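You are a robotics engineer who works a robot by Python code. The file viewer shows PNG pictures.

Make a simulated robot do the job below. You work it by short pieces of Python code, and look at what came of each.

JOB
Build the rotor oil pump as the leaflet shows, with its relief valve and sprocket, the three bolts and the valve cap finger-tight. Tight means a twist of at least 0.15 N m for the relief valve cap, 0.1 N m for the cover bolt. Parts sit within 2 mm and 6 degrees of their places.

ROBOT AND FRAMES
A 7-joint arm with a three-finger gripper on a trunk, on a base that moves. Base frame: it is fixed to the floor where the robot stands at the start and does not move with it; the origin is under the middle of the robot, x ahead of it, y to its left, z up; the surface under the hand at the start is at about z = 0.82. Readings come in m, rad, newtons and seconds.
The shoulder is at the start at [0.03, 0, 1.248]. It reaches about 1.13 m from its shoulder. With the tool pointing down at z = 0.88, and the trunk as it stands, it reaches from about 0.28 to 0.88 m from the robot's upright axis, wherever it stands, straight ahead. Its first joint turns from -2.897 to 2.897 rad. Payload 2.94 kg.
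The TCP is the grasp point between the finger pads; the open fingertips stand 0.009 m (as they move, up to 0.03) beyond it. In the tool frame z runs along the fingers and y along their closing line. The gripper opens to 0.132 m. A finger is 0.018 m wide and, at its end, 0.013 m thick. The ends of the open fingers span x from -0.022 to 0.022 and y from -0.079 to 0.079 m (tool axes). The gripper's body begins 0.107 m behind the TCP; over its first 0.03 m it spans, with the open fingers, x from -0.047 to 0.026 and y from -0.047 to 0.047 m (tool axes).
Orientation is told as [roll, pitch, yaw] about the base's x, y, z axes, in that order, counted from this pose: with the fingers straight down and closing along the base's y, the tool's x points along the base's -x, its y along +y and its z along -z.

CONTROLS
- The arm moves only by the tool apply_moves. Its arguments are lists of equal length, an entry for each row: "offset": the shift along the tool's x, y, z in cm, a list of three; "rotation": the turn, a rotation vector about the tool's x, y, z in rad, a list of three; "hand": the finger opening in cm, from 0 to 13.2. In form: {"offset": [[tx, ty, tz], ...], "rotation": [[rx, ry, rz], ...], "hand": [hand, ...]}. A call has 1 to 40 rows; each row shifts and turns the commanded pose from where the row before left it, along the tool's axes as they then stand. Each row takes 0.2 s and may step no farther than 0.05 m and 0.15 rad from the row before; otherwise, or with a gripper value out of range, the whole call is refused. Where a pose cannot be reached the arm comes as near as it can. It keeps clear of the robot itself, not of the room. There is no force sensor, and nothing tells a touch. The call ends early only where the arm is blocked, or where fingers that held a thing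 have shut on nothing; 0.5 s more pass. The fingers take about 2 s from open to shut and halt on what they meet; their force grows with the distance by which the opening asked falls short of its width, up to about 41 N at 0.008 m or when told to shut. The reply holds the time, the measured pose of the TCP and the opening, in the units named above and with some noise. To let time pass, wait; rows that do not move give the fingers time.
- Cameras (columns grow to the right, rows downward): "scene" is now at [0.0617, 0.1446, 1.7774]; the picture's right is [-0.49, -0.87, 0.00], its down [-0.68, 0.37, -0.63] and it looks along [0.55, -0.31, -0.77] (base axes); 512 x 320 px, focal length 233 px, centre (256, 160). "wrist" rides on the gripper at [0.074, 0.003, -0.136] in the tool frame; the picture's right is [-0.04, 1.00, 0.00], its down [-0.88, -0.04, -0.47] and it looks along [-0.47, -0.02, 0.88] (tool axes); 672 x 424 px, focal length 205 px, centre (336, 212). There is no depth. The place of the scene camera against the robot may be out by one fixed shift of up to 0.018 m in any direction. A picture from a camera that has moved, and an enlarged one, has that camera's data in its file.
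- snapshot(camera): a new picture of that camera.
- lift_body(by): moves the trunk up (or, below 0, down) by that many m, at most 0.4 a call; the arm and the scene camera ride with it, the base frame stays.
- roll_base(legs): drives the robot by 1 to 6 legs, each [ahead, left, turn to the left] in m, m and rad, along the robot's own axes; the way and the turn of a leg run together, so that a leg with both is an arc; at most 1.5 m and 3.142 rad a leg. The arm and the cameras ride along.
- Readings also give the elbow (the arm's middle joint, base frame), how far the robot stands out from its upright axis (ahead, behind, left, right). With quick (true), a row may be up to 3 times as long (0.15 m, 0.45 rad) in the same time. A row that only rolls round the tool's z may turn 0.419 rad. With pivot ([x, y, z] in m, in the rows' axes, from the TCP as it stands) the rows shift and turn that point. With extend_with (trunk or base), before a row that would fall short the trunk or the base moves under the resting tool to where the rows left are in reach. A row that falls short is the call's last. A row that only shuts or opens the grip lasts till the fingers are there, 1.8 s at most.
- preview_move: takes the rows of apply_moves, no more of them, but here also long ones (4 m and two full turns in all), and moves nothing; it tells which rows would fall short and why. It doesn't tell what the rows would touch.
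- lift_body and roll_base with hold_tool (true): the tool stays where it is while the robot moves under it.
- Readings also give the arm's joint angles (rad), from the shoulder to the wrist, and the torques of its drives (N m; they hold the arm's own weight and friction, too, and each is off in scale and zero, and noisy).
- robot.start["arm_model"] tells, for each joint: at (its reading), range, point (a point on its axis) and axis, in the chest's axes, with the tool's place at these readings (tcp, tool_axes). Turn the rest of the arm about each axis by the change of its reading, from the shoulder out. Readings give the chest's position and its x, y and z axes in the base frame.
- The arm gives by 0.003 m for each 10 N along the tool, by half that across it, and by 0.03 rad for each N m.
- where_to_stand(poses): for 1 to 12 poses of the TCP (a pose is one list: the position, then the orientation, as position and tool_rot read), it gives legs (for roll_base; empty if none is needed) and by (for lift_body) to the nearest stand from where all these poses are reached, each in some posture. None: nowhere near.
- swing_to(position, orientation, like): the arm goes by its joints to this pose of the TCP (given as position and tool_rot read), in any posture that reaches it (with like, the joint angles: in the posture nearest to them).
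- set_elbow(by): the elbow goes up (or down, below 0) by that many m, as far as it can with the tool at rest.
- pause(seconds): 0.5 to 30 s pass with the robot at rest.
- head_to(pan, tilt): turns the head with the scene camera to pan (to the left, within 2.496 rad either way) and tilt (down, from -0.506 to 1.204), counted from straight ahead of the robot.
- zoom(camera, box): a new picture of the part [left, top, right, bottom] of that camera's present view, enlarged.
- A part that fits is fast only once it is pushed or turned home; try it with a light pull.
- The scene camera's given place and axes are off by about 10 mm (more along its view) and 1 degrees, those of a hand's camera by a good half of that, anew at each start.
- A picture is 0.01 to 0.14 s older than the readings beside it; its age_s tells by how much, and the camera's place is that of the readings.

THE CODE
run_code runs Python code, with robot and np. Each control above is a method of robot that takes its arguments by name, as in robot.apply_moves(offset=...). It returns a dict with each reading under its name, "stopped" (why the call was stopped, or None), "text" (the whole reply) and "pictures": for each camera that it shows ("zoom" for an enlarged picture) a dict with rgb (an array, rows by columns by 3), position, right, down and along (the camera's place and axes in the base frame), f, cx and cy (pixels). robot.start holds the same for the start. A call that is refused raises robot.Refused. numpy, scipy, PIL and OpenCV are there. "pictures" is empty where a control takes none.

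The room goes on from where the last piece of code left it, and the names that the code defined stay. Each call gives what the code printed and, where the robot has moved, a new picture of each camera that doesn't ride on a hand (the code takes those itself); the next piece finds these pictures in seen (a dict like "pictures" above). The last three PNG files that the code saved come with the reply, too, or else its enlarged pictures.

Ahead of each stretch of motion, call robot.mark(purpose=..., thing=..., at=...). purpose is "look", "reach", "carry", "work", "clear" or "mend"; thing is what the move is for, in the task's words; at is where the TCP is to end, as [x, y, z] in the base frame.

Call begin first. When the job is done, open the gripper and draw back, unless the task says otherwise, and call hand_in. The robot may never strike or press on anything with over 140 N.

Request:
begin()

```text
The code runs in /workdir/runs/start0.
clock: 0.0
position: [0.5018, 0.0322, 1.1794]
tool_rot: [-0.001, 0.0, 0.002]
width: 0.1318
joint angles: [-0.066, 0.04, 0.269, 1.925, 0.0, 0.906, 0.068]
joint torques: [-0.46, -17.56, -12.79, -9.93, 0.22, 0.16, 0.14]
elbow: [0.146, 0.0118, 1.6742]
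trunk travel left (down, up): [-0.311, 0.229]
robot x, y, heading: [0.0019, -0.0003, -0.003]
stands out: [0.555, 0.27, 0.275, 0.27]
chest position: [0.005, 0.0008, 1.2462]
chest axes: [[1.0, 0.0, -0.0036], [0.0, 1.0, -0.0011], [0.0036, 0.0011, 1.0]]
head pan, tilt: [-0.508, 0.88]
at 0 s; pictures: scene
```

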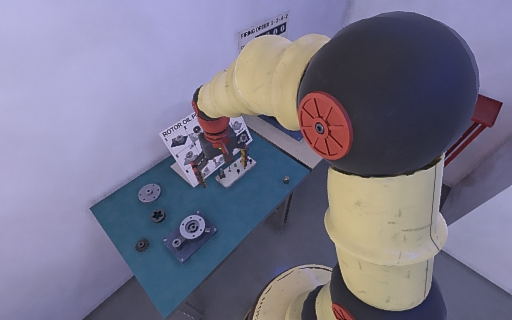

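```python
from PIL import Image
import json
def save(p,name): Image.fromarray(np.asarray(p['rgb']).astype(np.uint8)).save(name)
print({k:v for k,v in robot.start.items() if k not in('pictures',)})
w=robot.snapshot(camera='wrist'); p=w['pictures']['wrist']; save(p,'w0.png'); print({k:v for k,v in p.items() if k!='rgb'})
z=robot.zoom(camera='scene',box=[120,170,240,270]); save(z['pictures']['zoom'],'z1.png');print({k:v for k,v in z['pictures']['zoom'].items() if k!='rgb'},z['pictures']['zoom']['rgb'].shape)
z=robot.zoom(camera='scene',box=[150,100,300,200]); save(z['pictures']['zoom'],'z2.png')
```

```text
{'stopped': None, 'text': 'clock: 0.0\nposition: [0.5018, 0.0322, 1.1794]\ntool_rot: [-0.001, 0.0, 0.002]\nwidth: 0.1318\njoint angles: [-0.066, 0.04, 0.269, 1.925, 0.0, 0.906, 0.068]\njoint torques: [-0.46, -17.56, -12.79, -9.93, 0.22, 0.16, 0.14]\nelbow: [0.146, 0.0118, 1.6742]\ntrunk travel left (down, up): [-0.311, 0.229]\nrobot x, y, heading: [0.0019, -0.0003, -0.003]\nstands out: [0.555, 0.27, 0.275, 0.27]\nchest position: [0.005, 0.0008, 1.2462]\nchest axes: [[1.0, 0.0, -0.0036], [0.0, 1.0, -0.0011], [0.0036, 0.0011, 1.0]]\nhead pan, tilt: [-0.508, 0.88]', 'clock': 0.0, 'position': [0.5018, 0.0322, 1.1794], 'tool_rot': [-0.001, 0.0, 0.002], 'width': 0.1318, 'joint angles': [-0.066, 0.04, 0.269, 1.925, 0.0, 0.906, 0.068], 'joint torques': [-0.46, -17.56, -12.79, -9.93, 0.22, 0.16, 0.14], 'elbow': [0.146, 0.0118, 1.6742], 'trunk travel left (down, up)': [-0.311, 0.229], 'robot x, y, heading': [0.0019, -0.0003, -0.003], 'stands out': [0.555, 0.27, 0.275, 0.27], 'chest position': [0.005, 0.0008, 1.2462], 'chest axes': [[1.0, 0.0, -0.0036], [0.0, 1.0, -0.0011], [0.0036, 0.0011, 1.0]], 'head pan, tilt': [-0.508, 0.88], 'arm_model': {'at': [-0.0672, 0.03962, 0.26878, 1.9244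, 0.0, 0.90617, 0.0672], 'range': [[-2.86234, 2.86234], [-1.46608, 2.05949], [-0.45379, 1.65806], [0.03491, 2.56563], [-2.86234, 2.86234], [-2.00713, 2.00713], [-3.00197, 3.00197]], 'point': [[0.0262, -0.0012, -0.1768], [0.0255, -0.0014, 0.0012], [0.0336, -0.0011, 0.2246], [0.1401, 0.0059, 0.4255], [0.2697, 0.0147, 0.3775], [0.4913, 0.0297, 0.2058], [0.4917, 0.0298, 0.1358]], 'axis': [[0.0036, 0.0011, -1.0], [-0.0671, 0.9977, 0.0009], [-0.0671, 0.9977, 0.0009], [-0.0671, 0.9977, 0.0009], [0.7893, 0.0536, -0.6117], [-0.0672, 0.9977, 0.0008], [0.0063, 0.0013, -1.0]], 'slides': [False, False, False, False, False, False, False], 'tcp': [0.4929, 0.0301, -0.0622], 'tool_axes': [[-1.0, 0.0, -0.0063], [0.0, 1.0, 0.0013], [0.0063, 0.0013, -1.0]]}}
{'position': array([0.4282, 0.0345, 1.3153]), 'right': array([4.300e-02, 9.991e-01, 5.000e-04]), 'down': array([ 0.8789, -0.038 ,  0.4755]), 'along': array([ 0.4751, -0.0201, -0.8797]), 'f': 204.9, 'cx': 336.0, 'cy': 212.0, 'age_s': 0.127}
{'position': array([0.0617, 0.1446, 1.7774]), 'right': array([-0.4857, -0.8741,  0.0027]), 'down': array([-0.6762,  0.3738, -0.6348]), 'along': array([ 0.5539, -0.3102, -0.7727]), 'f': 744.8, 'cx': 499.2, 'cy': -32.0, 'age_s': 0.138} (320, 512, 3)
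at 0 s; pictures: w0.png, z1.png, z2.png
```

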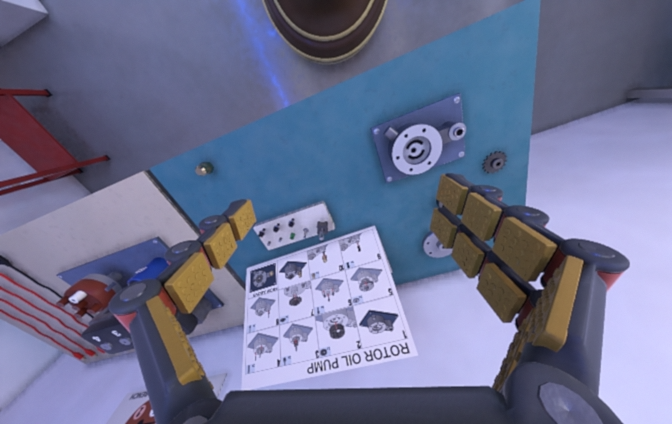

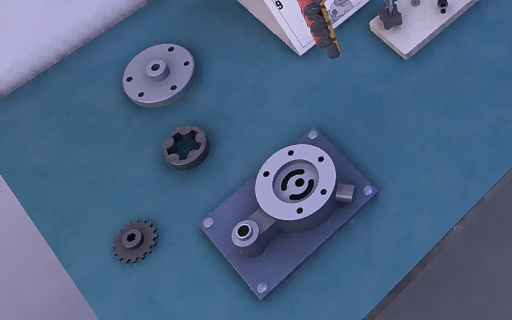

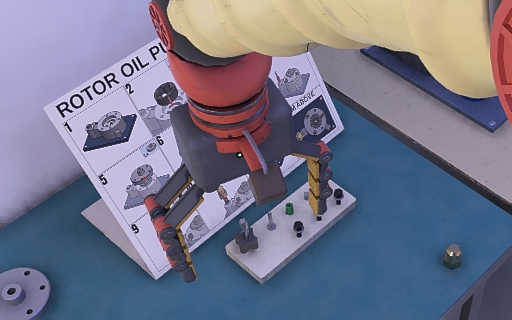

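```python
def zoom(cam,box,name=None,rot=False,scale=None):
    p=robot.zoom(camera=cam,box=box)['pictures']['zoom']
    if name:
        im=Image.fromarray(p['rgb'].astype(np.uint8))
        if rot: im=im.rotate(180)
        if scale: im=im.resize((int(im.width*scale),int(im.height*scale)),Image.LANCZOS)
        im.save(name)
    return p
p=zoom('wrist',[225,215,435,400],'a.png',True,2); print(p['rgb'].shape,p['f'])
p=zoom('wrist',[310,280,420,360],'b.png',True,2)
p=zoom('wrist',[235,300,335,380],'c.png',True,2)
```

```text
(424, 672, 3) 469.7
at 0 s; pictures: a.png, b.png, c.png
```

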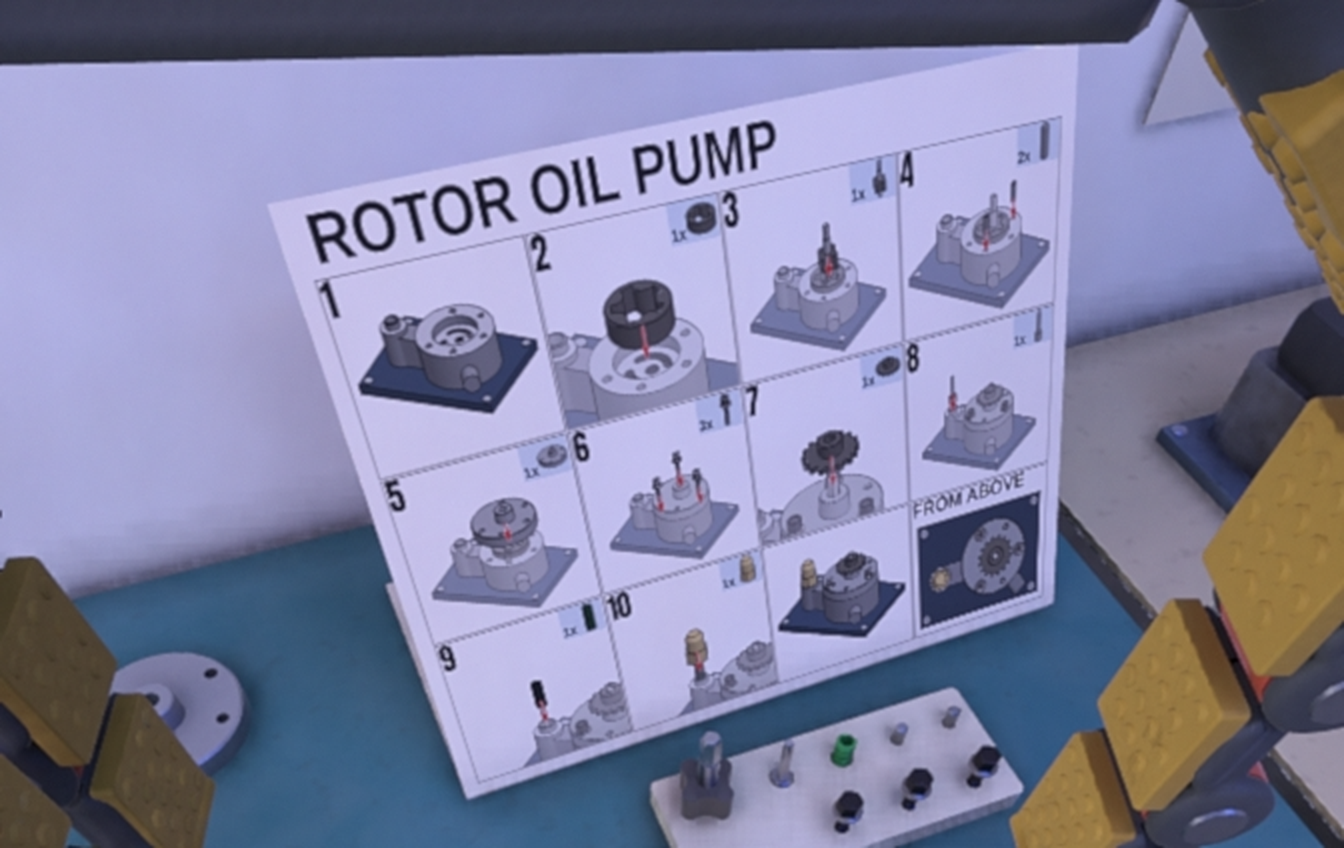

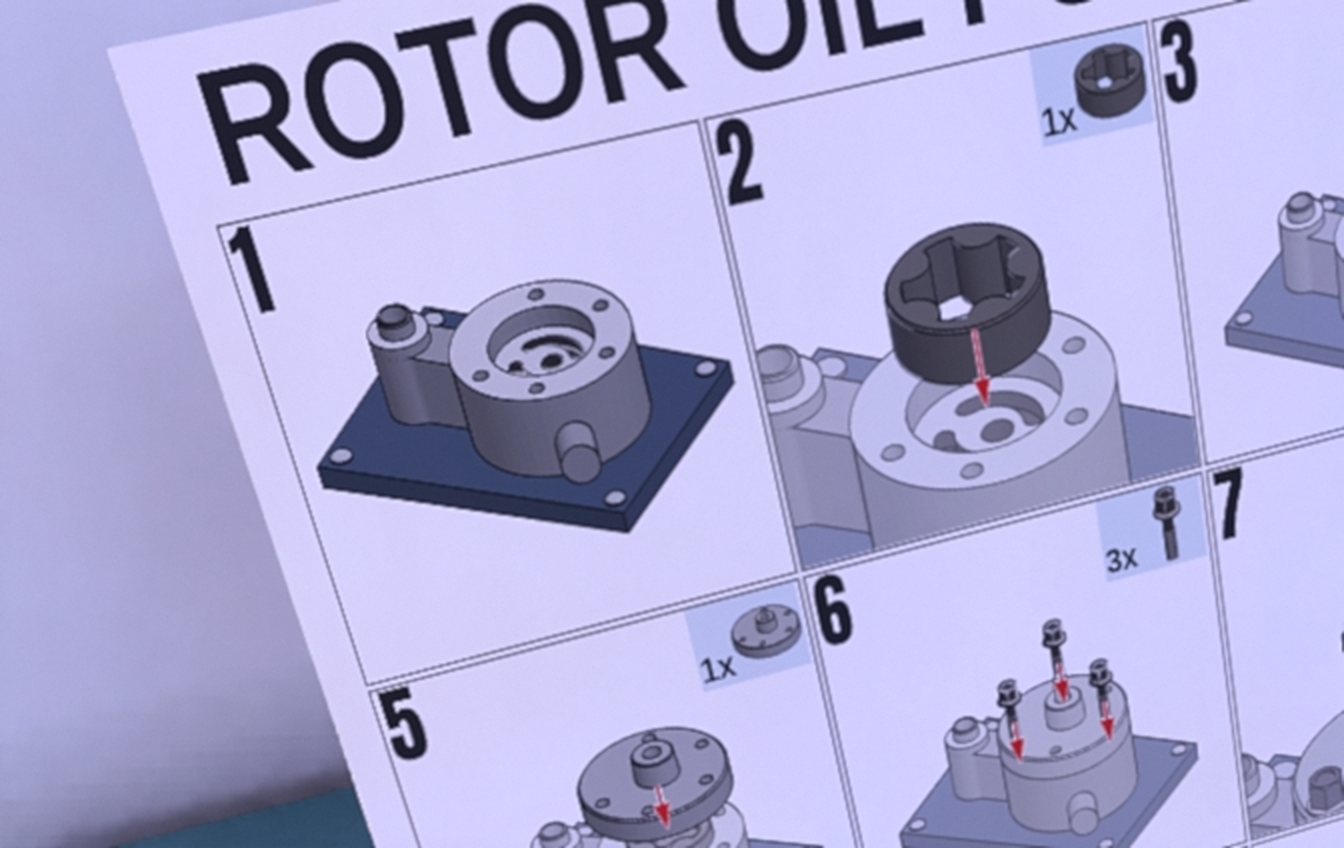

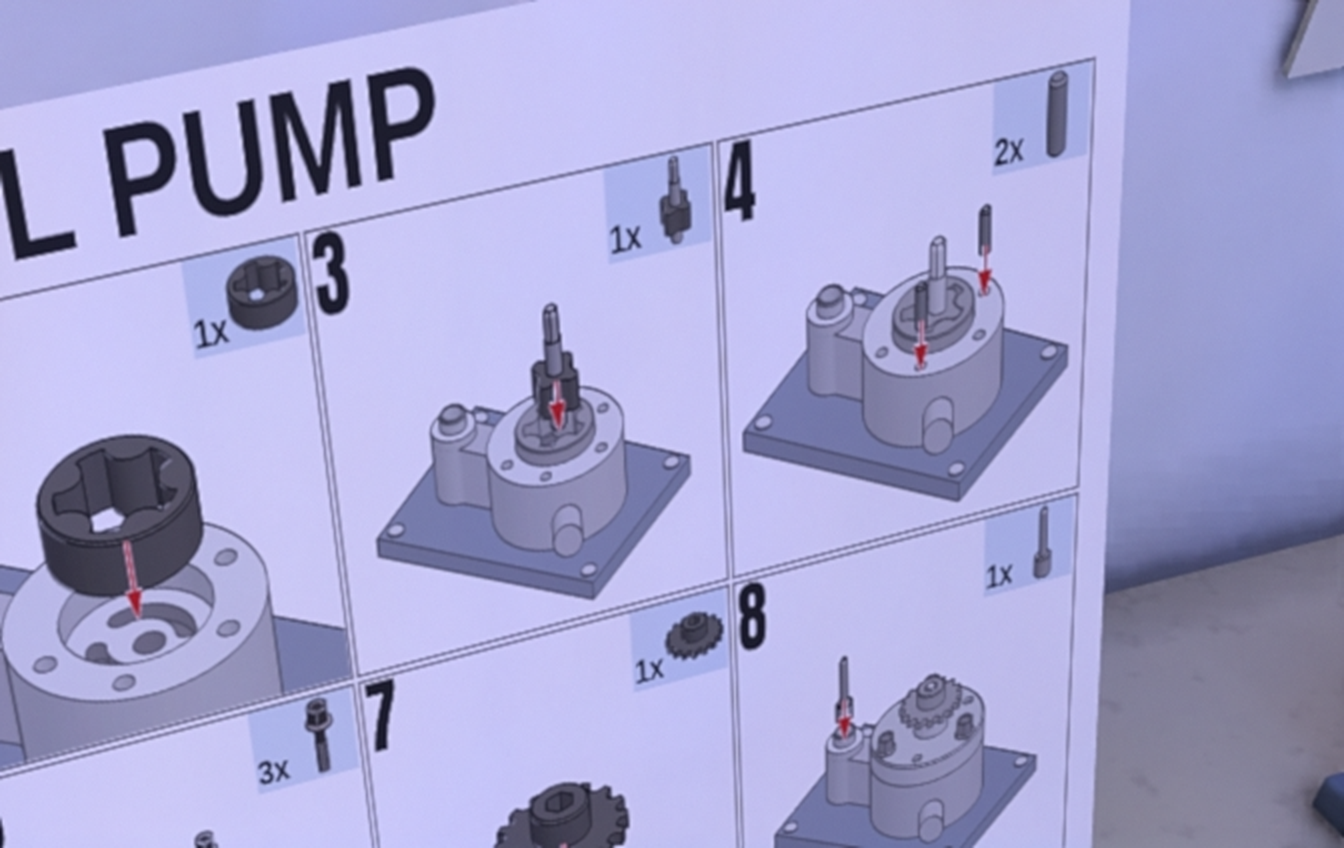

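```python
p=zoom('wrist',[300,250,400,315],'a.png',True,2)
p=zoom('wrist',[235,255,325,315],'b.png',True,2)
p=zoom('wrist',[290,220,385,280],'c.png',True,2)
```

```text
at 0 s; pictures: a.png, b.png, c.png
```

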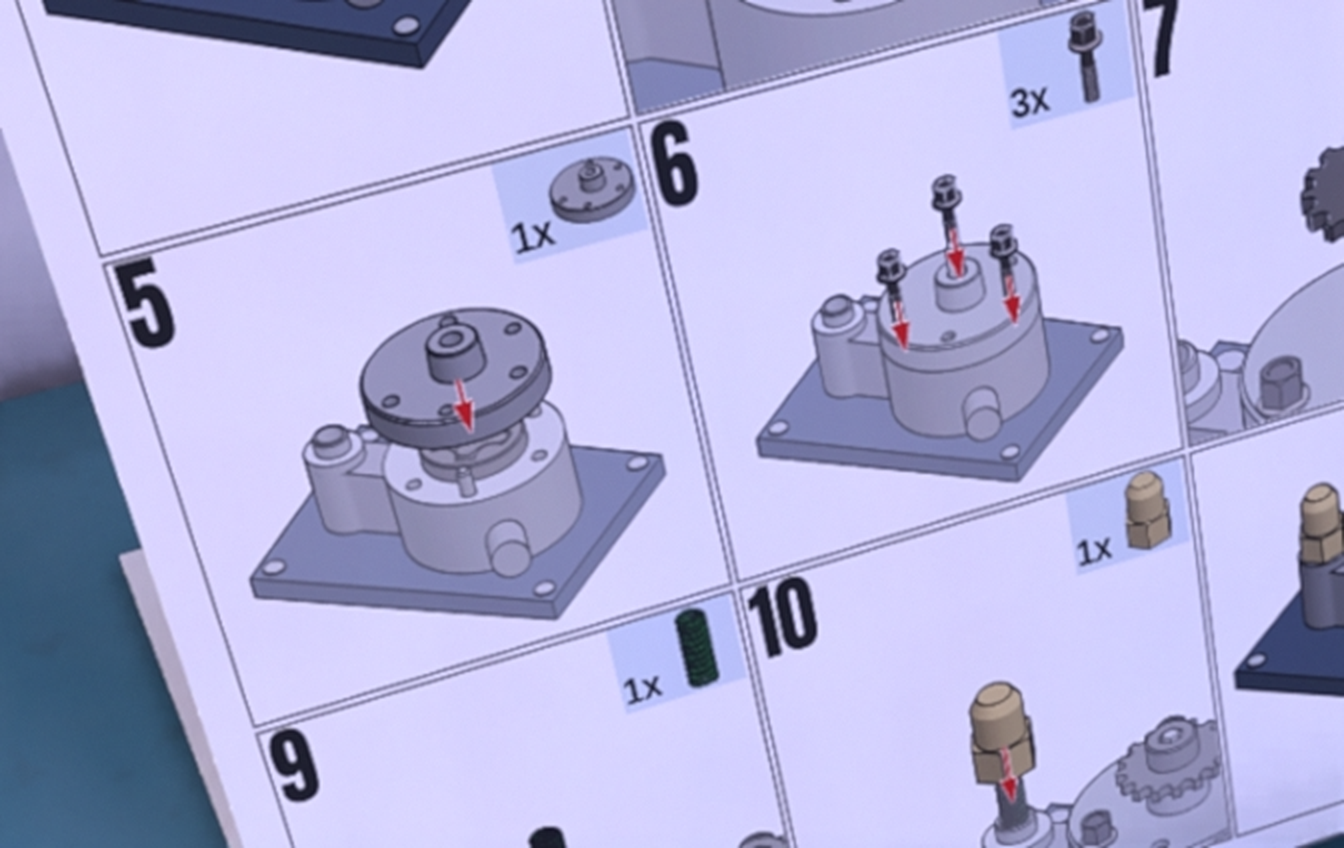

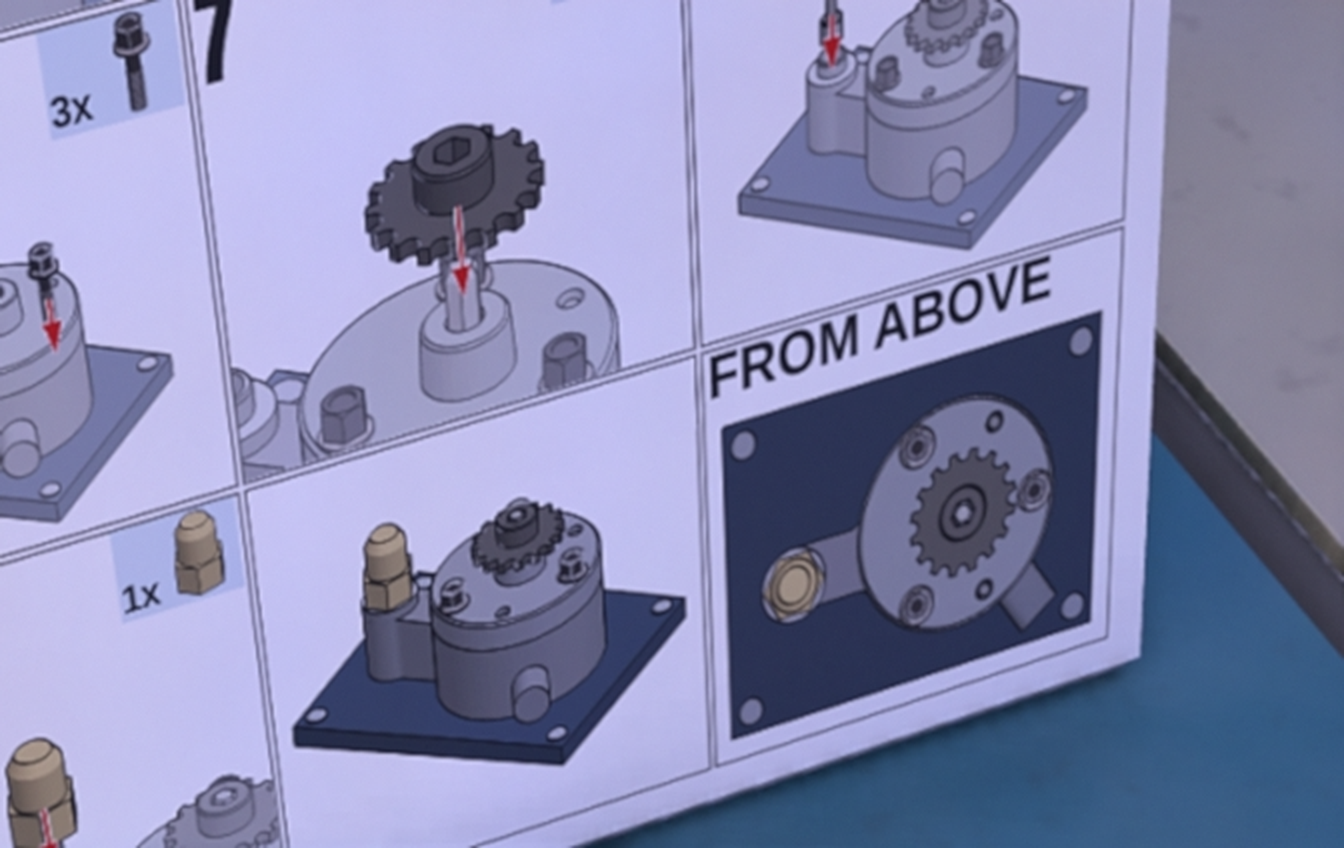

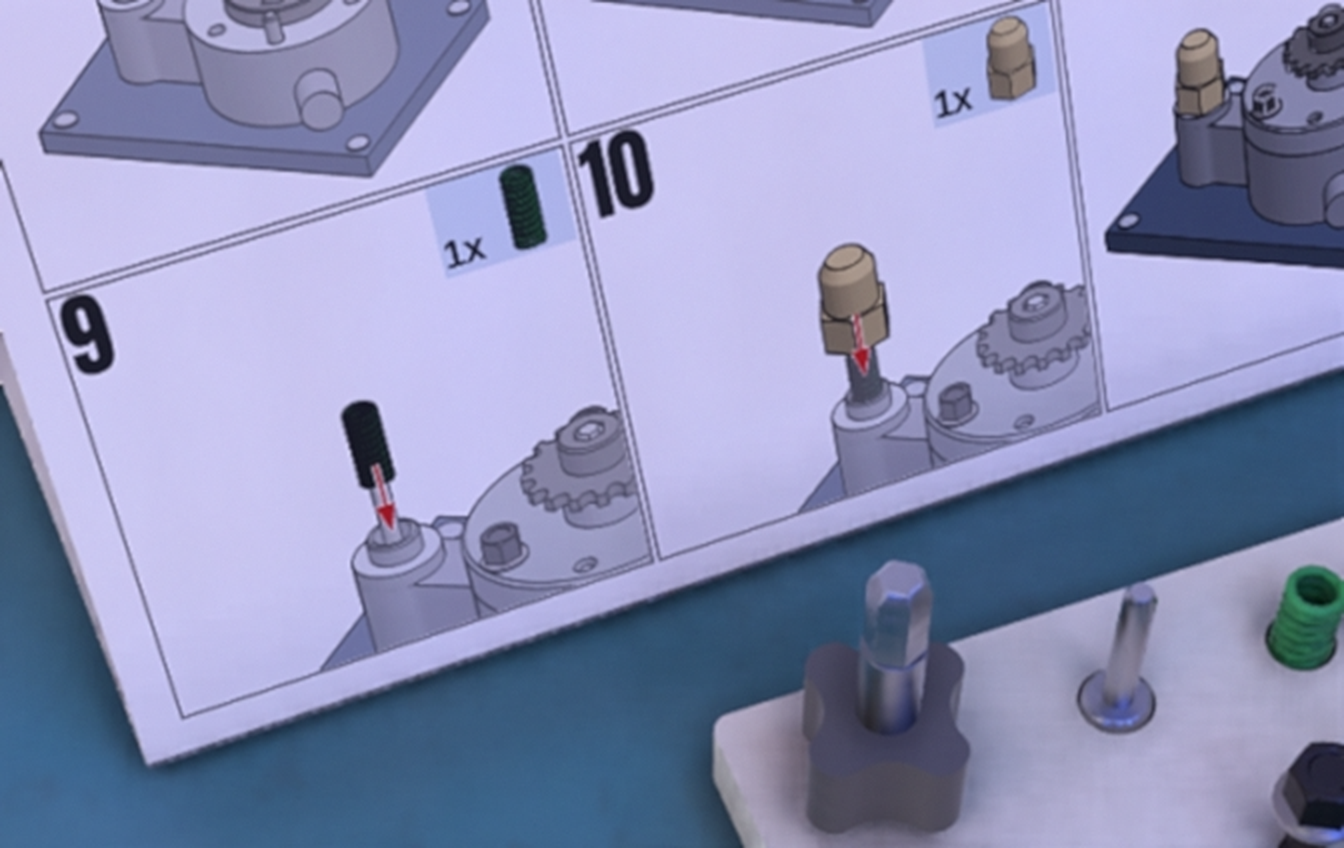

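```python
p=zoom('wrist',[365,90,475,185],'a.png',True,2)
p=zoom('wrist',[245,195,345,255],'b.png',True,2)
p=zoom('wrist',[455,135,535,185],'c.png',True,2)
```

```text
at 0 s; pictures: a.png, b.png, c.png
```

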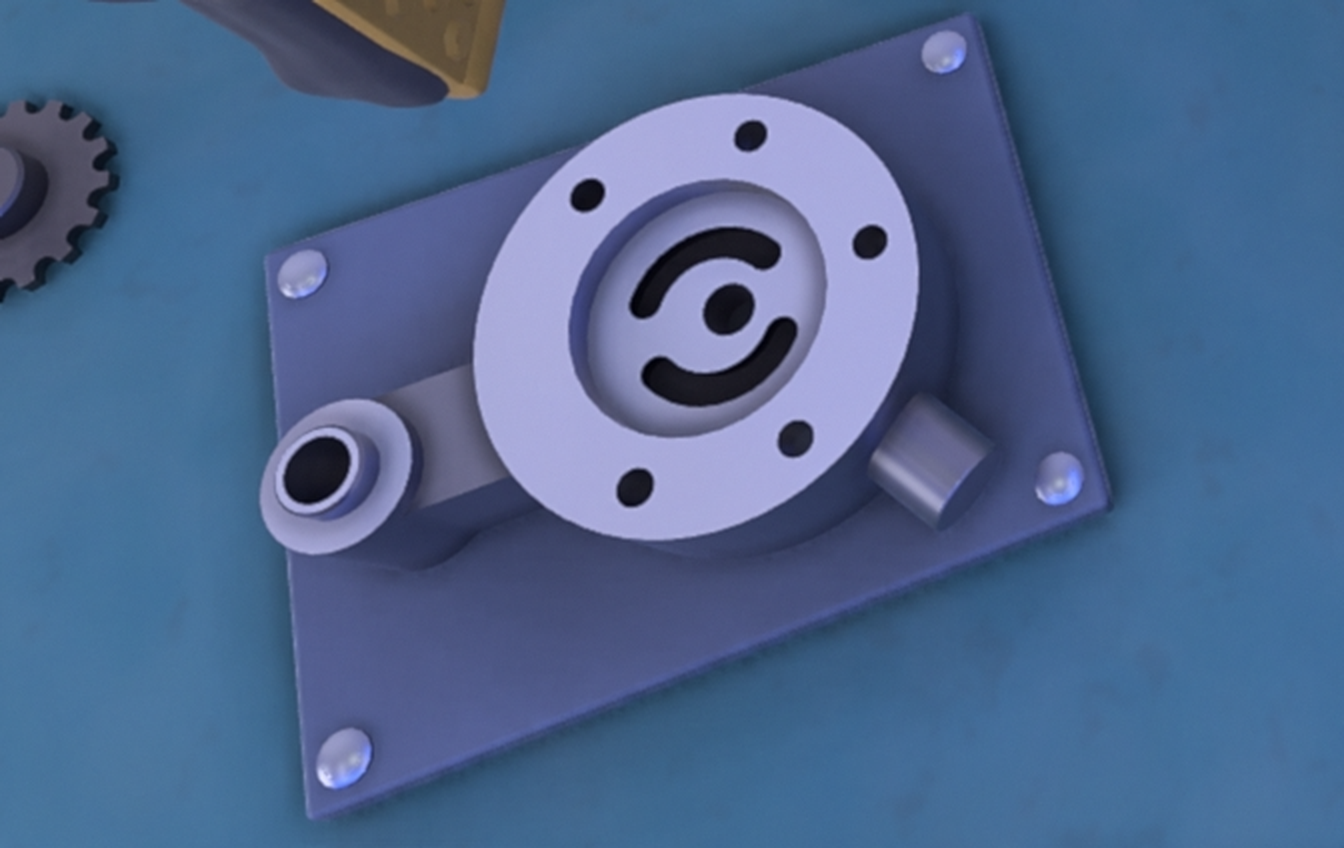

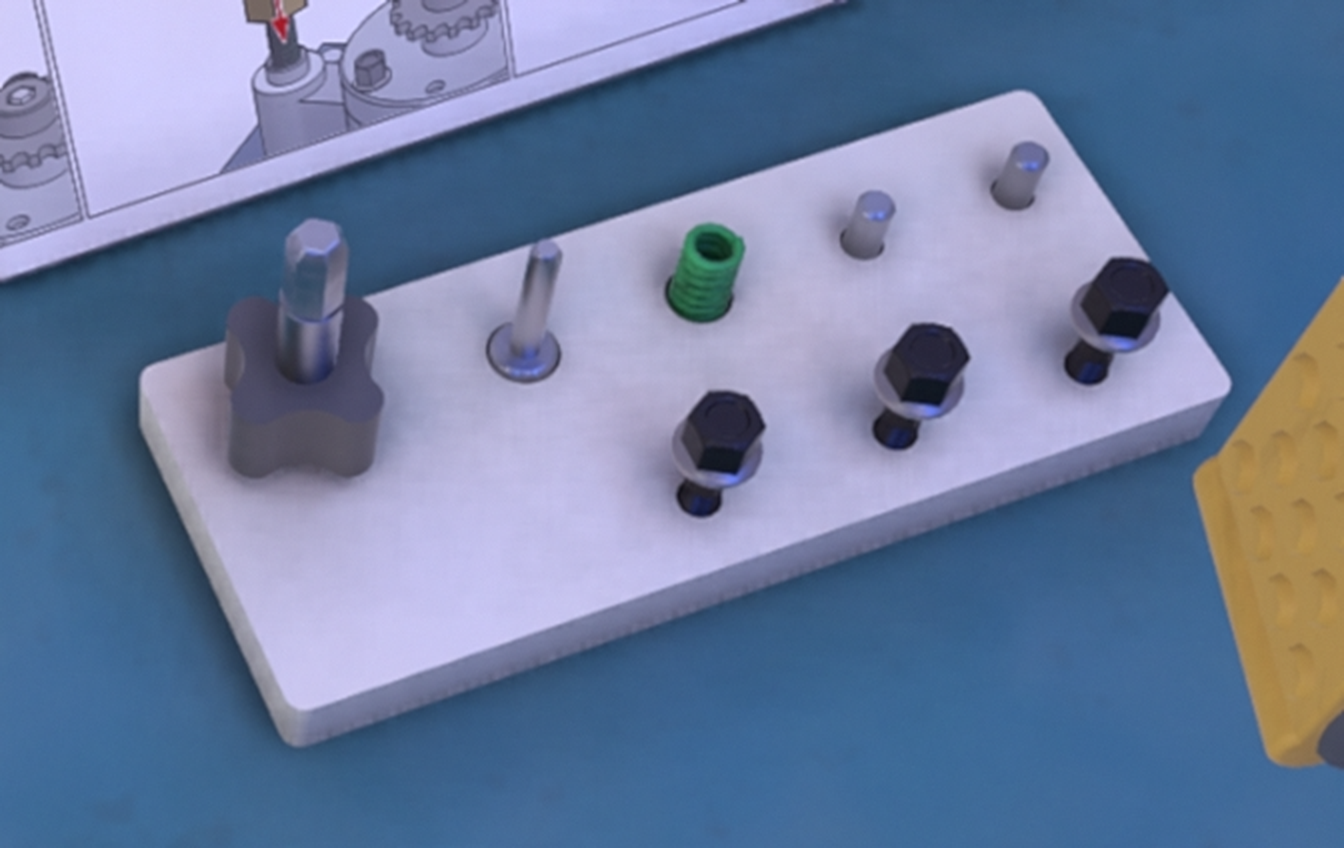

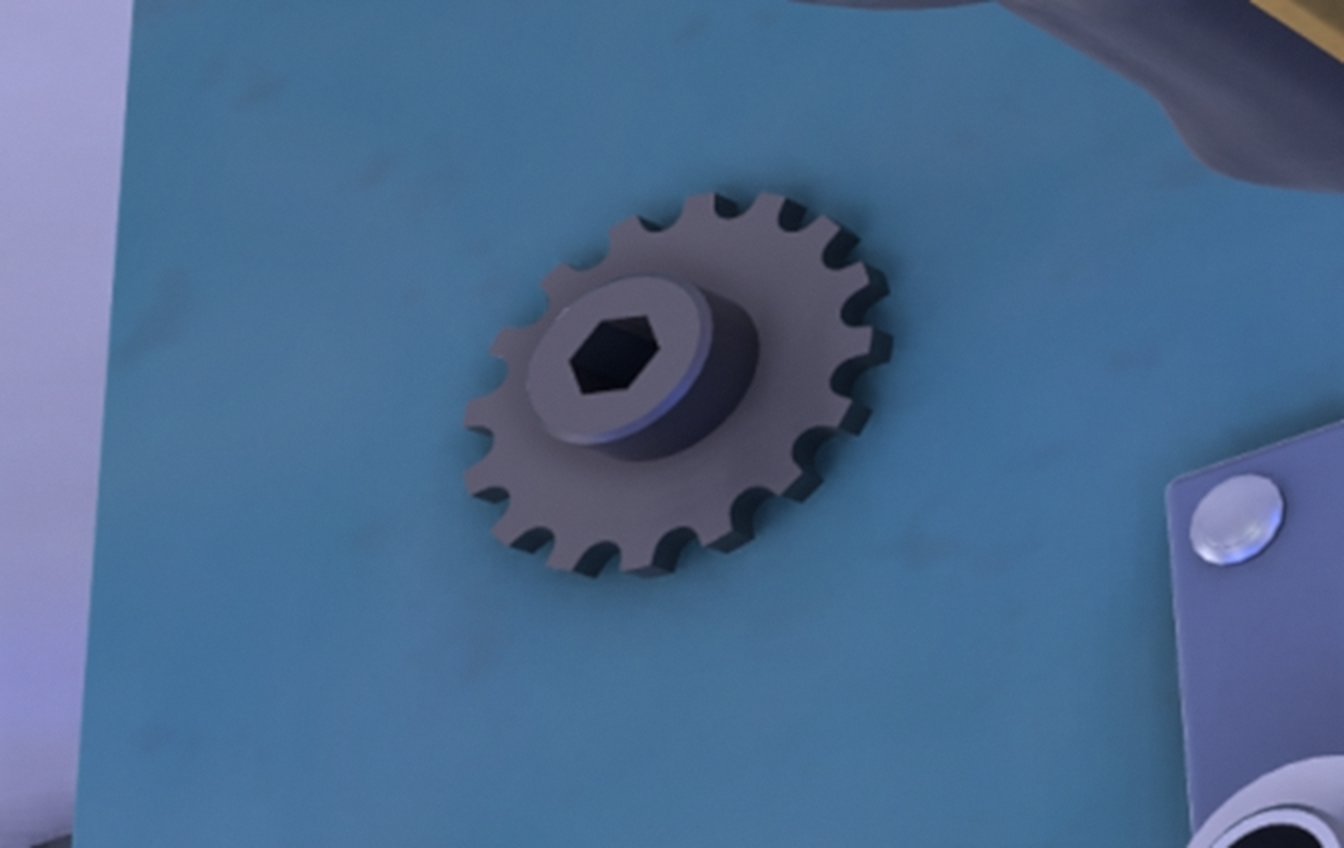

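```python
import time
t=time.time()
rs=[robot.zoom(camera='wrist',box=[400,150,512,221]) for i in range(8)]
print(time.time()-t, rs[0].keys(), rs[0]['text'])
for r in rs:
    p=r['pictures']['zoom']; print(r.get('position'),r.get('tool_rot'),r.get('width'),p['position'],p['along'],p['f'],p['cx'],p['cy'])
p=zoom('wrist',[410,160,560,330],'a.png',True,2)
p=zoom('scene',[120,175,200,228],'b.png',False,2.5)
p=zoom('wrist',[160,140,272,250],'c.png',True,2)
```

```text
3.215756893157959 dict_keys(['stopped', 'text', '5.97 times; it has an f, cx and cy of its own', 'pictures']) 5.97 times; it has an f, cx and cy of its own
None None None [0.4282 0.0345 1.3153] [ 0.4751 -0.0201 -0.8797] 1223.9 -380.6 370.3
None None None [0.4282 0.0345 1.3153] [ 0.4751 -0.0201 -0.8797] 1223.9 -380.6 370.3
None None None [0.4282 0.0345 1.3153] [ 0.4751 -0.0201 -0.8797] 1223.9 -380.6 370.3
None None None [0.4282 0.0345 1.3153] [ 0.4751 -0.0201 -0.8797] 1223.9 -380.6 370.3
None None None [0.4282 0.0345 1.3153] [ 0.4751 -0.0201 -0.8797] 1223.9 -380.6 370.3
None None None [0.4282 0.0345 1.3153] [ 0.4751 -0.0201 -0.8797] 1223.9 -380.6 370.3
None None None [0.4282 0.0345 1.3153] [ 0.4751 -0.0201 -0.8797] 1223.9 -380.6 370.3
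None None None [0.4282 0.0345 1.3153] [ 0.4751 -0.0201 -0.8797] 1223.9 -380.6 370.3
at 0 s; pictures: a.png, b.png, c.png
```

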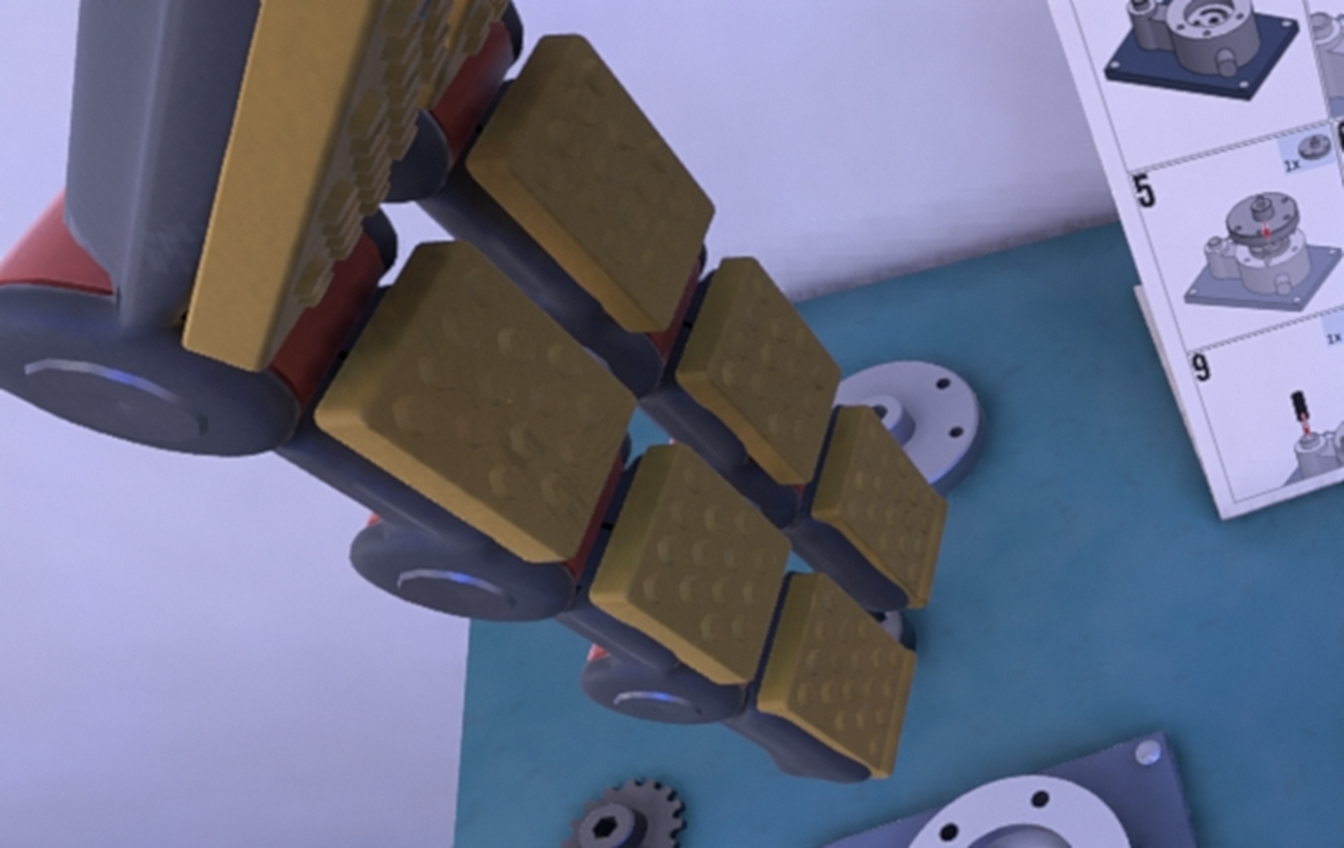

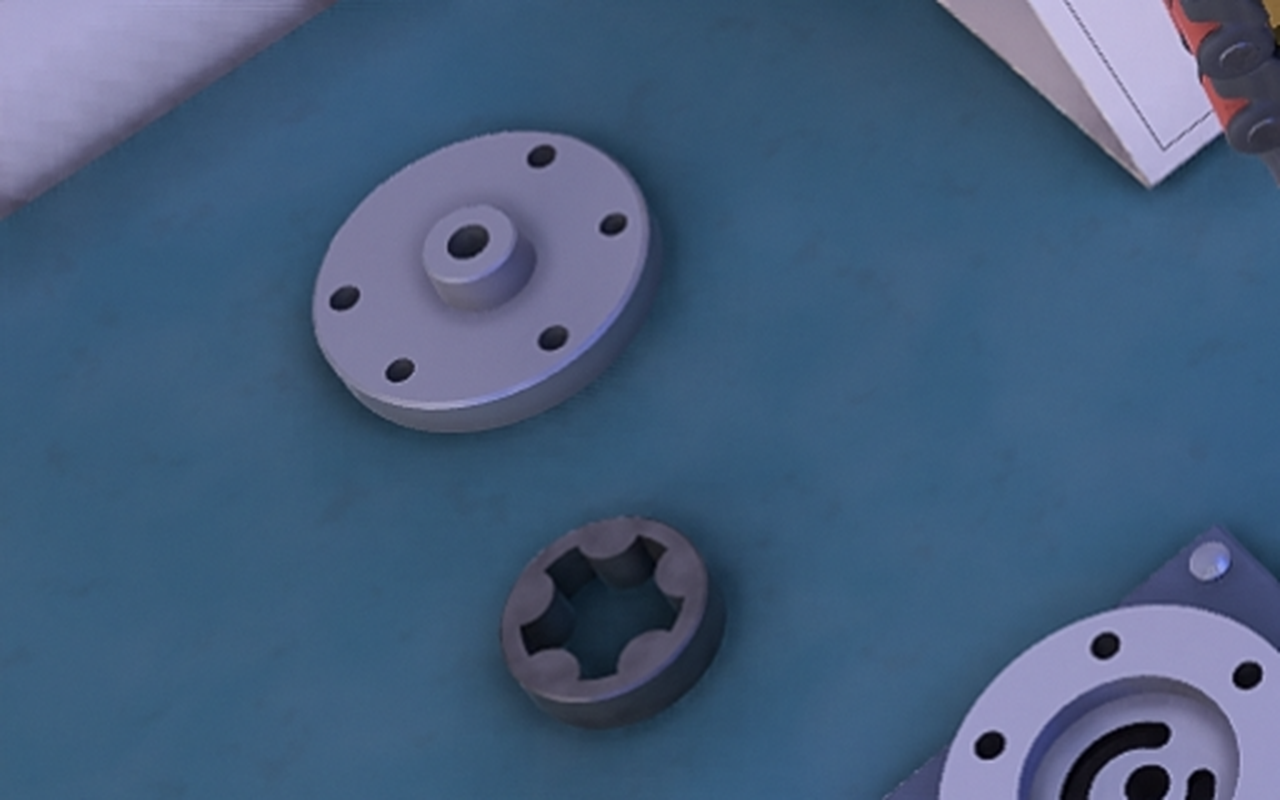

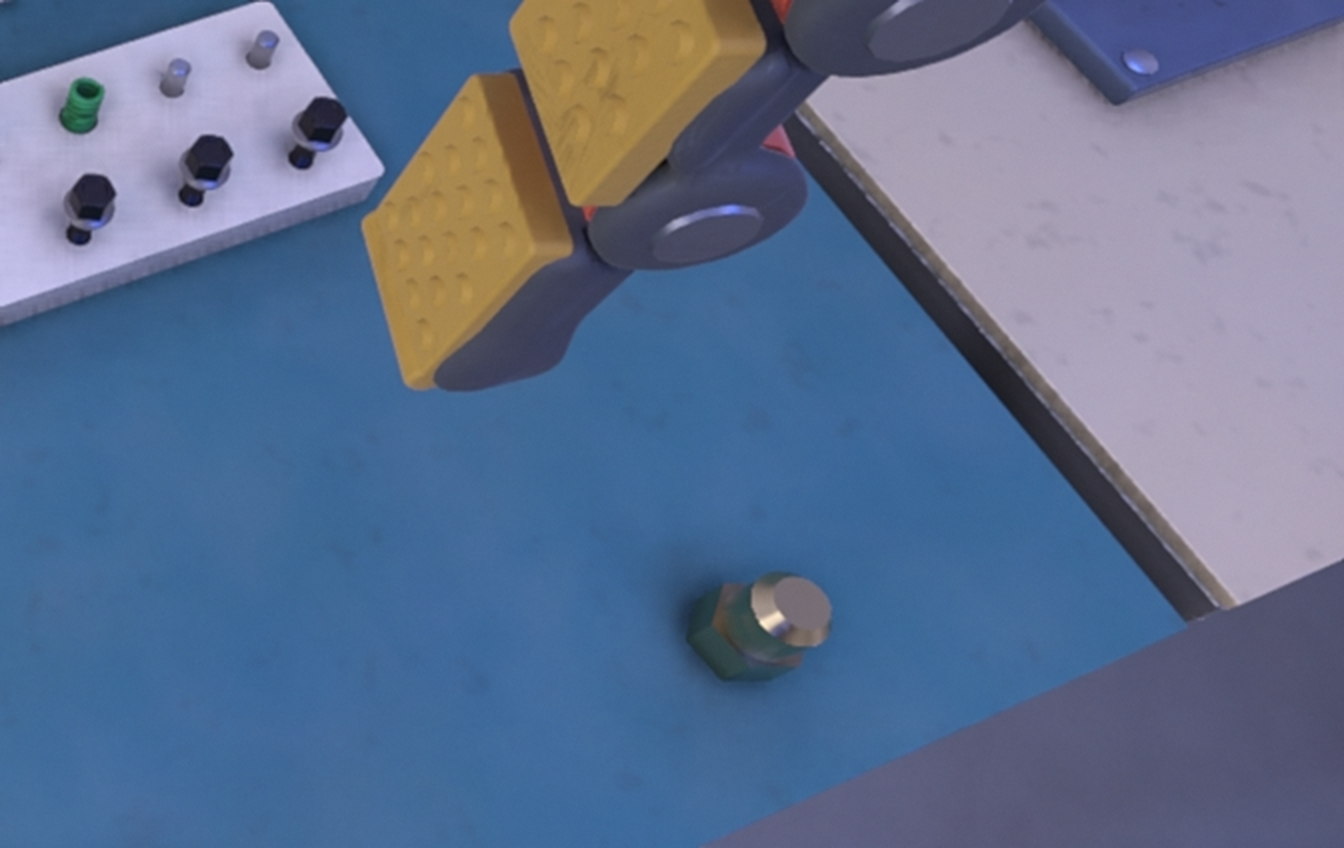

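```python
import cv2, pickle, os
from scipy.spatial.transform import Rotation as Rot
from scipy.optimize import least_squares
from scipy import ndimage as ndi
np.set_printoptions(precision=4,suppress=True,linewidth=160)
R0=np.diag([-1.,1,-1])
def Rof(rpy): return Rot.from_euler('xyz',rpy).as_matrix()@R0
def rpyof(R): return Rot.from_matrix(R@R0).as_euler('xyz')
def camR(p):
    M=np.array([p['right'],p['down'],p['along']]).T
    U,_,Vt=np.linalg.svd(M); return U@Vt
SZ={'wrist':(672,424),'scene':(512,320)}
def proj0(p,X):
    X=np.asarray(X,float); c=(X-p['position'])@camR(p)
    return np.stack([p['f']*c[...,0]/c[...,2]+p['cx'],p['f']*c[...,1]/c[...,2]+p['cy']],-1)
def ray0(p,uv):
    uv=np.asarray(uv,float)
    d=np.stack([(uv[...,0]-p['cx'])/p['f'],(uv[...,1]-p['cy'])/p['f'],np.ones(uv.shape[:-1])],-1)@camR(p).T
    return d/np.linalg.norm(d,axis=-1,keepdims=True)
def tile(cam,uv,k=6):
    W,H=SZ[cam]; w,h=W/k,H/k
    u=min(max(uv[0],w/2),W-w/2); v=min(max(uv[1],h/2),H-h/2)
    p=robot.zoom(camera=cam,box=[u-w/2,v-h/2,u+w/2,v+h/2])['pictures']['zoom']
    p=dict(p); p['cam']=cam; p['rgb']=np.asarray(p['rgb']).astype(np.uint8); return p
def snap(cam):
    p=dict(robot.snapshot(camera=cam)['pictures'][cam]); p['cam']=cam; p['rgb']=np.asarray(p['rgb']).astype(np.uint8); return p
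p=tile('wrist',[417.3,149.6]); print({k:v for k,v in p.items() if k!='rgb'})
p=tile('wrist',[417,149],8); print({k:v for k,v in p.items() if k!='rgb'})
print(robot.snapshot(camera='wrist')['text'])
s=snap('scene'); print({k:v for k,v in s.items() if k!='rgb'})
w=snap('wrist')
def tri(ps,uvs,rayf=None,posf=None):
    A=np.zeros((3,3));b=np.zeros(3);L=[]
    for p,uv in zip(ps,uvs):
        d=(rayf or ray0)(p,uv); o=posf(p) if posf else p['position']; M=np.eye(3)-np.outer(d,d); A+=M;b+=M@o;L.append((M,o))
    X=np.linalg.solve(A,b); return X,[np.linalg.norm(M@(X-o)) for M,o in L]
print('hole',tri([s,w],[(193.5,227),(415.5,150)]))
print('sprocket',tri([s,w],[(141.5,244.5),(498.5,164.2)]))
print('cap',tri([s,w],[(287,177.8),(199,168.7)]))
```

```text
{'position': array([0.4282, 0.0345, 1.3153]), 'right': array([0.043 , 0.9991, 0.0005]), 'down': array([ 0.8789, -0.038 ,  0.4755]), 'along': array([ 0.4751, -0.0201, -0.8797]), 'f': 1229.6, 'cx': -151.8, 'cy': 586.4, 'age_s': 0.127, 'cam': 'wrist'}
{'position': array([0.4282, 0.0345, 1.3153]), 'right': array([0.043 , 0.9991, 0.0005]), 'down': array([ 0.8789, -0.038 ,  0.4755]), 'along': array([ 0.4751, -0.0201, -0.8797]), 'f': 1639.5, 'cx': -312.0, 'cy': 716.0, 'age_s': 0.127, 'cam': 'wrist'}
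taken
{'position': array([0.0617, 0.1446, 1.7774]), 'right': array([-0.4857, -0.8741,  0.0027]), 'down': array([-0.6762,  0.3738, -0.6348]), 'along': array([ 0.5539, -0.3102, -0.7727]), 'f': 232.8, 'cx': 256.0, 'cy': 160.0, 'age_s': 0.138, 'cam': 'scene'}
hole (array([0.5113, 0.1782, 0.9125]), [np.float64(0.007397955764544805), np.float64(0.00739795576454491)])
sprocket (array([0.5578, 0.376 , 0.8773]), [np.float64(0.005258051963239306), np.float64(0.005258051963239456)])
cap (array([ 0.5614, -0.3088,  0.83  ]), [np.float64(0.006447441302607629), np.float64(0.006447441302607459)])
at 0 s; pictures: 025_zoom.png, 026_zoom.png
```

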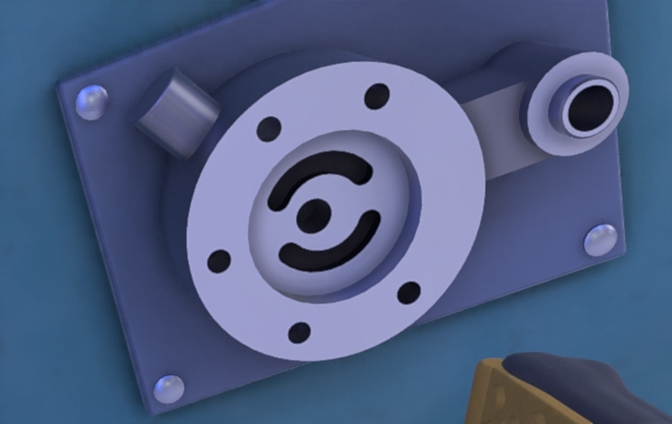

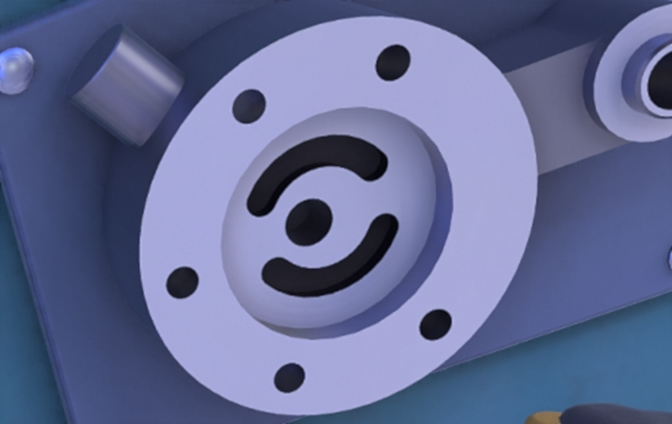

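```python
V={}
last=robot.start
def mosaic(cam,name,region=None,k=6):
    W,H=SZ[cam]; base=snap(cam); w,h=W/k,H/k
    big=cv2.resize(base['rgb'],(W*k,H*k),interpolation=cv2.INTER_CUBIC)
    l,t,r,b=region or (0,0,W,H)
    f=None
    for j in range(k):
        for i in range(k):
            if (i+1)*w<=l or i*w>=r or (j+1)*h<=t or j*h>=b: continue
            p=tile(cam,[(i+.5)*w,(j+.5)*h],k); f=p['f']
            assert abs(p['cx']+i*W-W*k/2)<0.3 and abs(p['cy']+j*H-H*k/2)<0.3,(p['cx'],p['cy'],i,j)
            ref=big[j*H:(j+1)*H,i*W:(i+1)*W].reshape(-1,3).mean(0)
            g=ref/p['rgb'].reshape(-1,3).mean(0)
            big[j*H:(j+1)*H,i*W:(i+1)*W]=np.clip(p['rgb']*g,0,255)
    v=dict(base); v['rgb']=big; v['small']=base['rgb']; v['f']=f; v['cx']=W*k/2; v['cy']=H*k/2; v['name']=name
    v['read']={k_:x for k_,x in last.items() if k_ not in('pictures','text','arm_model')}
    V[name]=v; return v
def crop(v,uv,half,name=None,scale=2,marks=None,grid=True,rot=False,gain=1.0):
    hx,hy=(half,half) if np.isscalar(half) else half
    x0,y0=int(uv[0]-hx),int(uv[1]-hy)
    im=np.array(Image.fromarray(v['rgb']).crop((x0,y0,x0+2*hx,y0+2*hy)))
    if gain!=1: im=(255*np.clip(im/255.,0,1)**(1/gain)).astype(np.uint8)
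    im=cv2.resize(im,None,fx=scale,fy=scale,interpolation=cv2.INTER_CUBIC if scale>=1 else cv2.INTER_AREA)
    if marks is not None:
        for m in np.asarray(marks).reshape(-1,2):
            cv2.circle(im,(int(round(((m[0]-x0)*scale-.5)*16)),int(round(((m[1]-y0)*scale-.5)*16))),16,(255,0,0),-1,cv2.LINE_AA,4)
    if grid:
        st=[s for s in (10,20,50,100,200,500,1000) if s*scale>=70][0]
        for x in range(-(-x0//st)*st,x0+2*hx,st):
            X=int((x-x0)*scale); cv2.line(im,(X,0),(X,8),(255,255,0),1); cv2.putText(im,str(x),(X+2,18),0,0.4,(255,255,0),1)
            for y in range(-(-y0//st)*st,y0+2*hy,st):
                Y=int((y-y0)*scale); cv2.drawMarker(im,(X,Y),(255,255,0),0,4,1)
        for y in range(-(-y0//st)*st,y0+2*hy,st):
            Y=int((y-y0)*scale); cv2.line(im,(0,Y),(8,Y),(255,255,0),1); cv2.putText(im,str(y),(10,Y+4),0,0.4,(255,255,0),1)
    if name: Image.fromarray(im).save(name)
    return im
t=time.time()
v=mosaic('wrist','w0'); s=mosaic('scene','s0',(90,100,320,290)); print(time.time()-t)
crop(v,(2016,1272),(2016,1272),'a.png',1/3); crop(s,(1250,1150),(600,480),'b.png',1)
print(len(os.listdir('.')))
```

```text
Traceback (most recent call last):
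  File "code7", line 40, in <module>
    v=mosaic('wrist','w0'); s=mosaic('scene','s0',(90,100,320,290)); print(time.time()-t)
  File "code7", line 13, in mosaic
    assert abs(p['cx']+i*W-W*k/2)<0.3 and abs(p['cy']+j*H-H*k/2)<0.3,(p['cx'],p['cy'],i,j)
           ^^^^^^^^^^^^^^^^^^^^^^^^^^^^^^^^^^^^^^^^^^^^^^^^^^^^^^^^^
AssertionError: (2015.0, 1271.4, 0, 0)
at 0 s; pictures: 031_zoom.png
```

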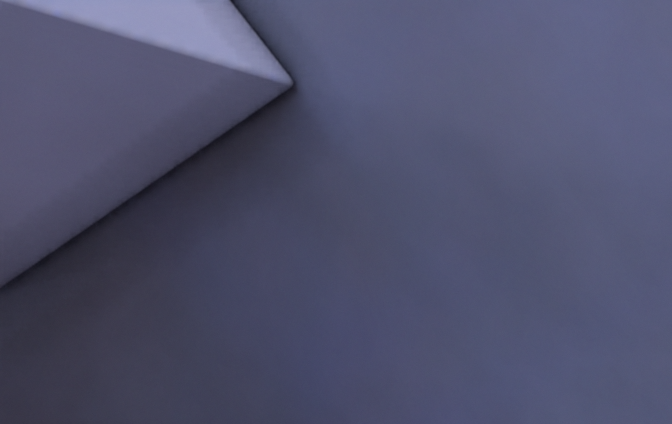

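```python
def mosaic(cam,name,region=None,k=6):
    W,H=SZ[cam]; base=snap(cam); w,h=W/k,H/k
    big=cv2.resize(base['rgb'],(W*k,H*k),interpolation=cv2.INTER_CUBIC)
    l,t,r,b=region or (0,0,W,H)
    F={'wrist':1229.6,'scene':1396.5}[cam]*k/6
    for j in range(k):
        for i in range(k):
            if (i+1)*w<=l or i*w>=r or (j+1)*h<=t or j*h>=b: continue
            p=tile(cam,[(i+.5)*w,(j+.5)*h],k); s=p['f']/F
            # cell pixel index x -> tile pixel index
            M=np.array([[s,0,s*(i*W+.5-W*k/2)+p['cx']-.5],[0,s,s*(j*H+.5-H*k/2)+p['cy']-.5]])
            im=cv2.warpAffine(p['rgb'],M,(W,H),flags=cv2.INTER_CUBIC|cv2.WARP_INVERSE_MAP,borderMode=cv2.BORDER_REPLICATE)
            ref=big[j*H:(j+1)*H,i*W:(i+1)*W].reshape(-1,3).mean(0)
            g=ref/im.reshape(-1,3).mean(0)
            big[j*H:(j+1)*H,i*W:(i+1)*W]=np.clip(im*g,0,255)
    v=dict(base); v['rgb']=big; v['small']=base['rgb']; v['f']=F; v['cx']=W*k/2; v['cy']=H*k/2; v['name']=name
    v['read']={k_:x for k_,x in last.items() if k_ not in('pictures','text','arm_model')}
    V[name]=v; return v
t=time.time()
v=mosaic('wrist','w0'); s=mosaic('scene','s0',(90,100,320,290)); print(time.time()-t)
crop(v,(2016,1272),(2016,1272),'a.png',1/3); crop(s,(1250,1150),(600,480),'b.png',1)
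print(len(os.listdir('.')))
```

```text
28.579609394073486
13
at 0 s; pictures: a.png, b.png
```

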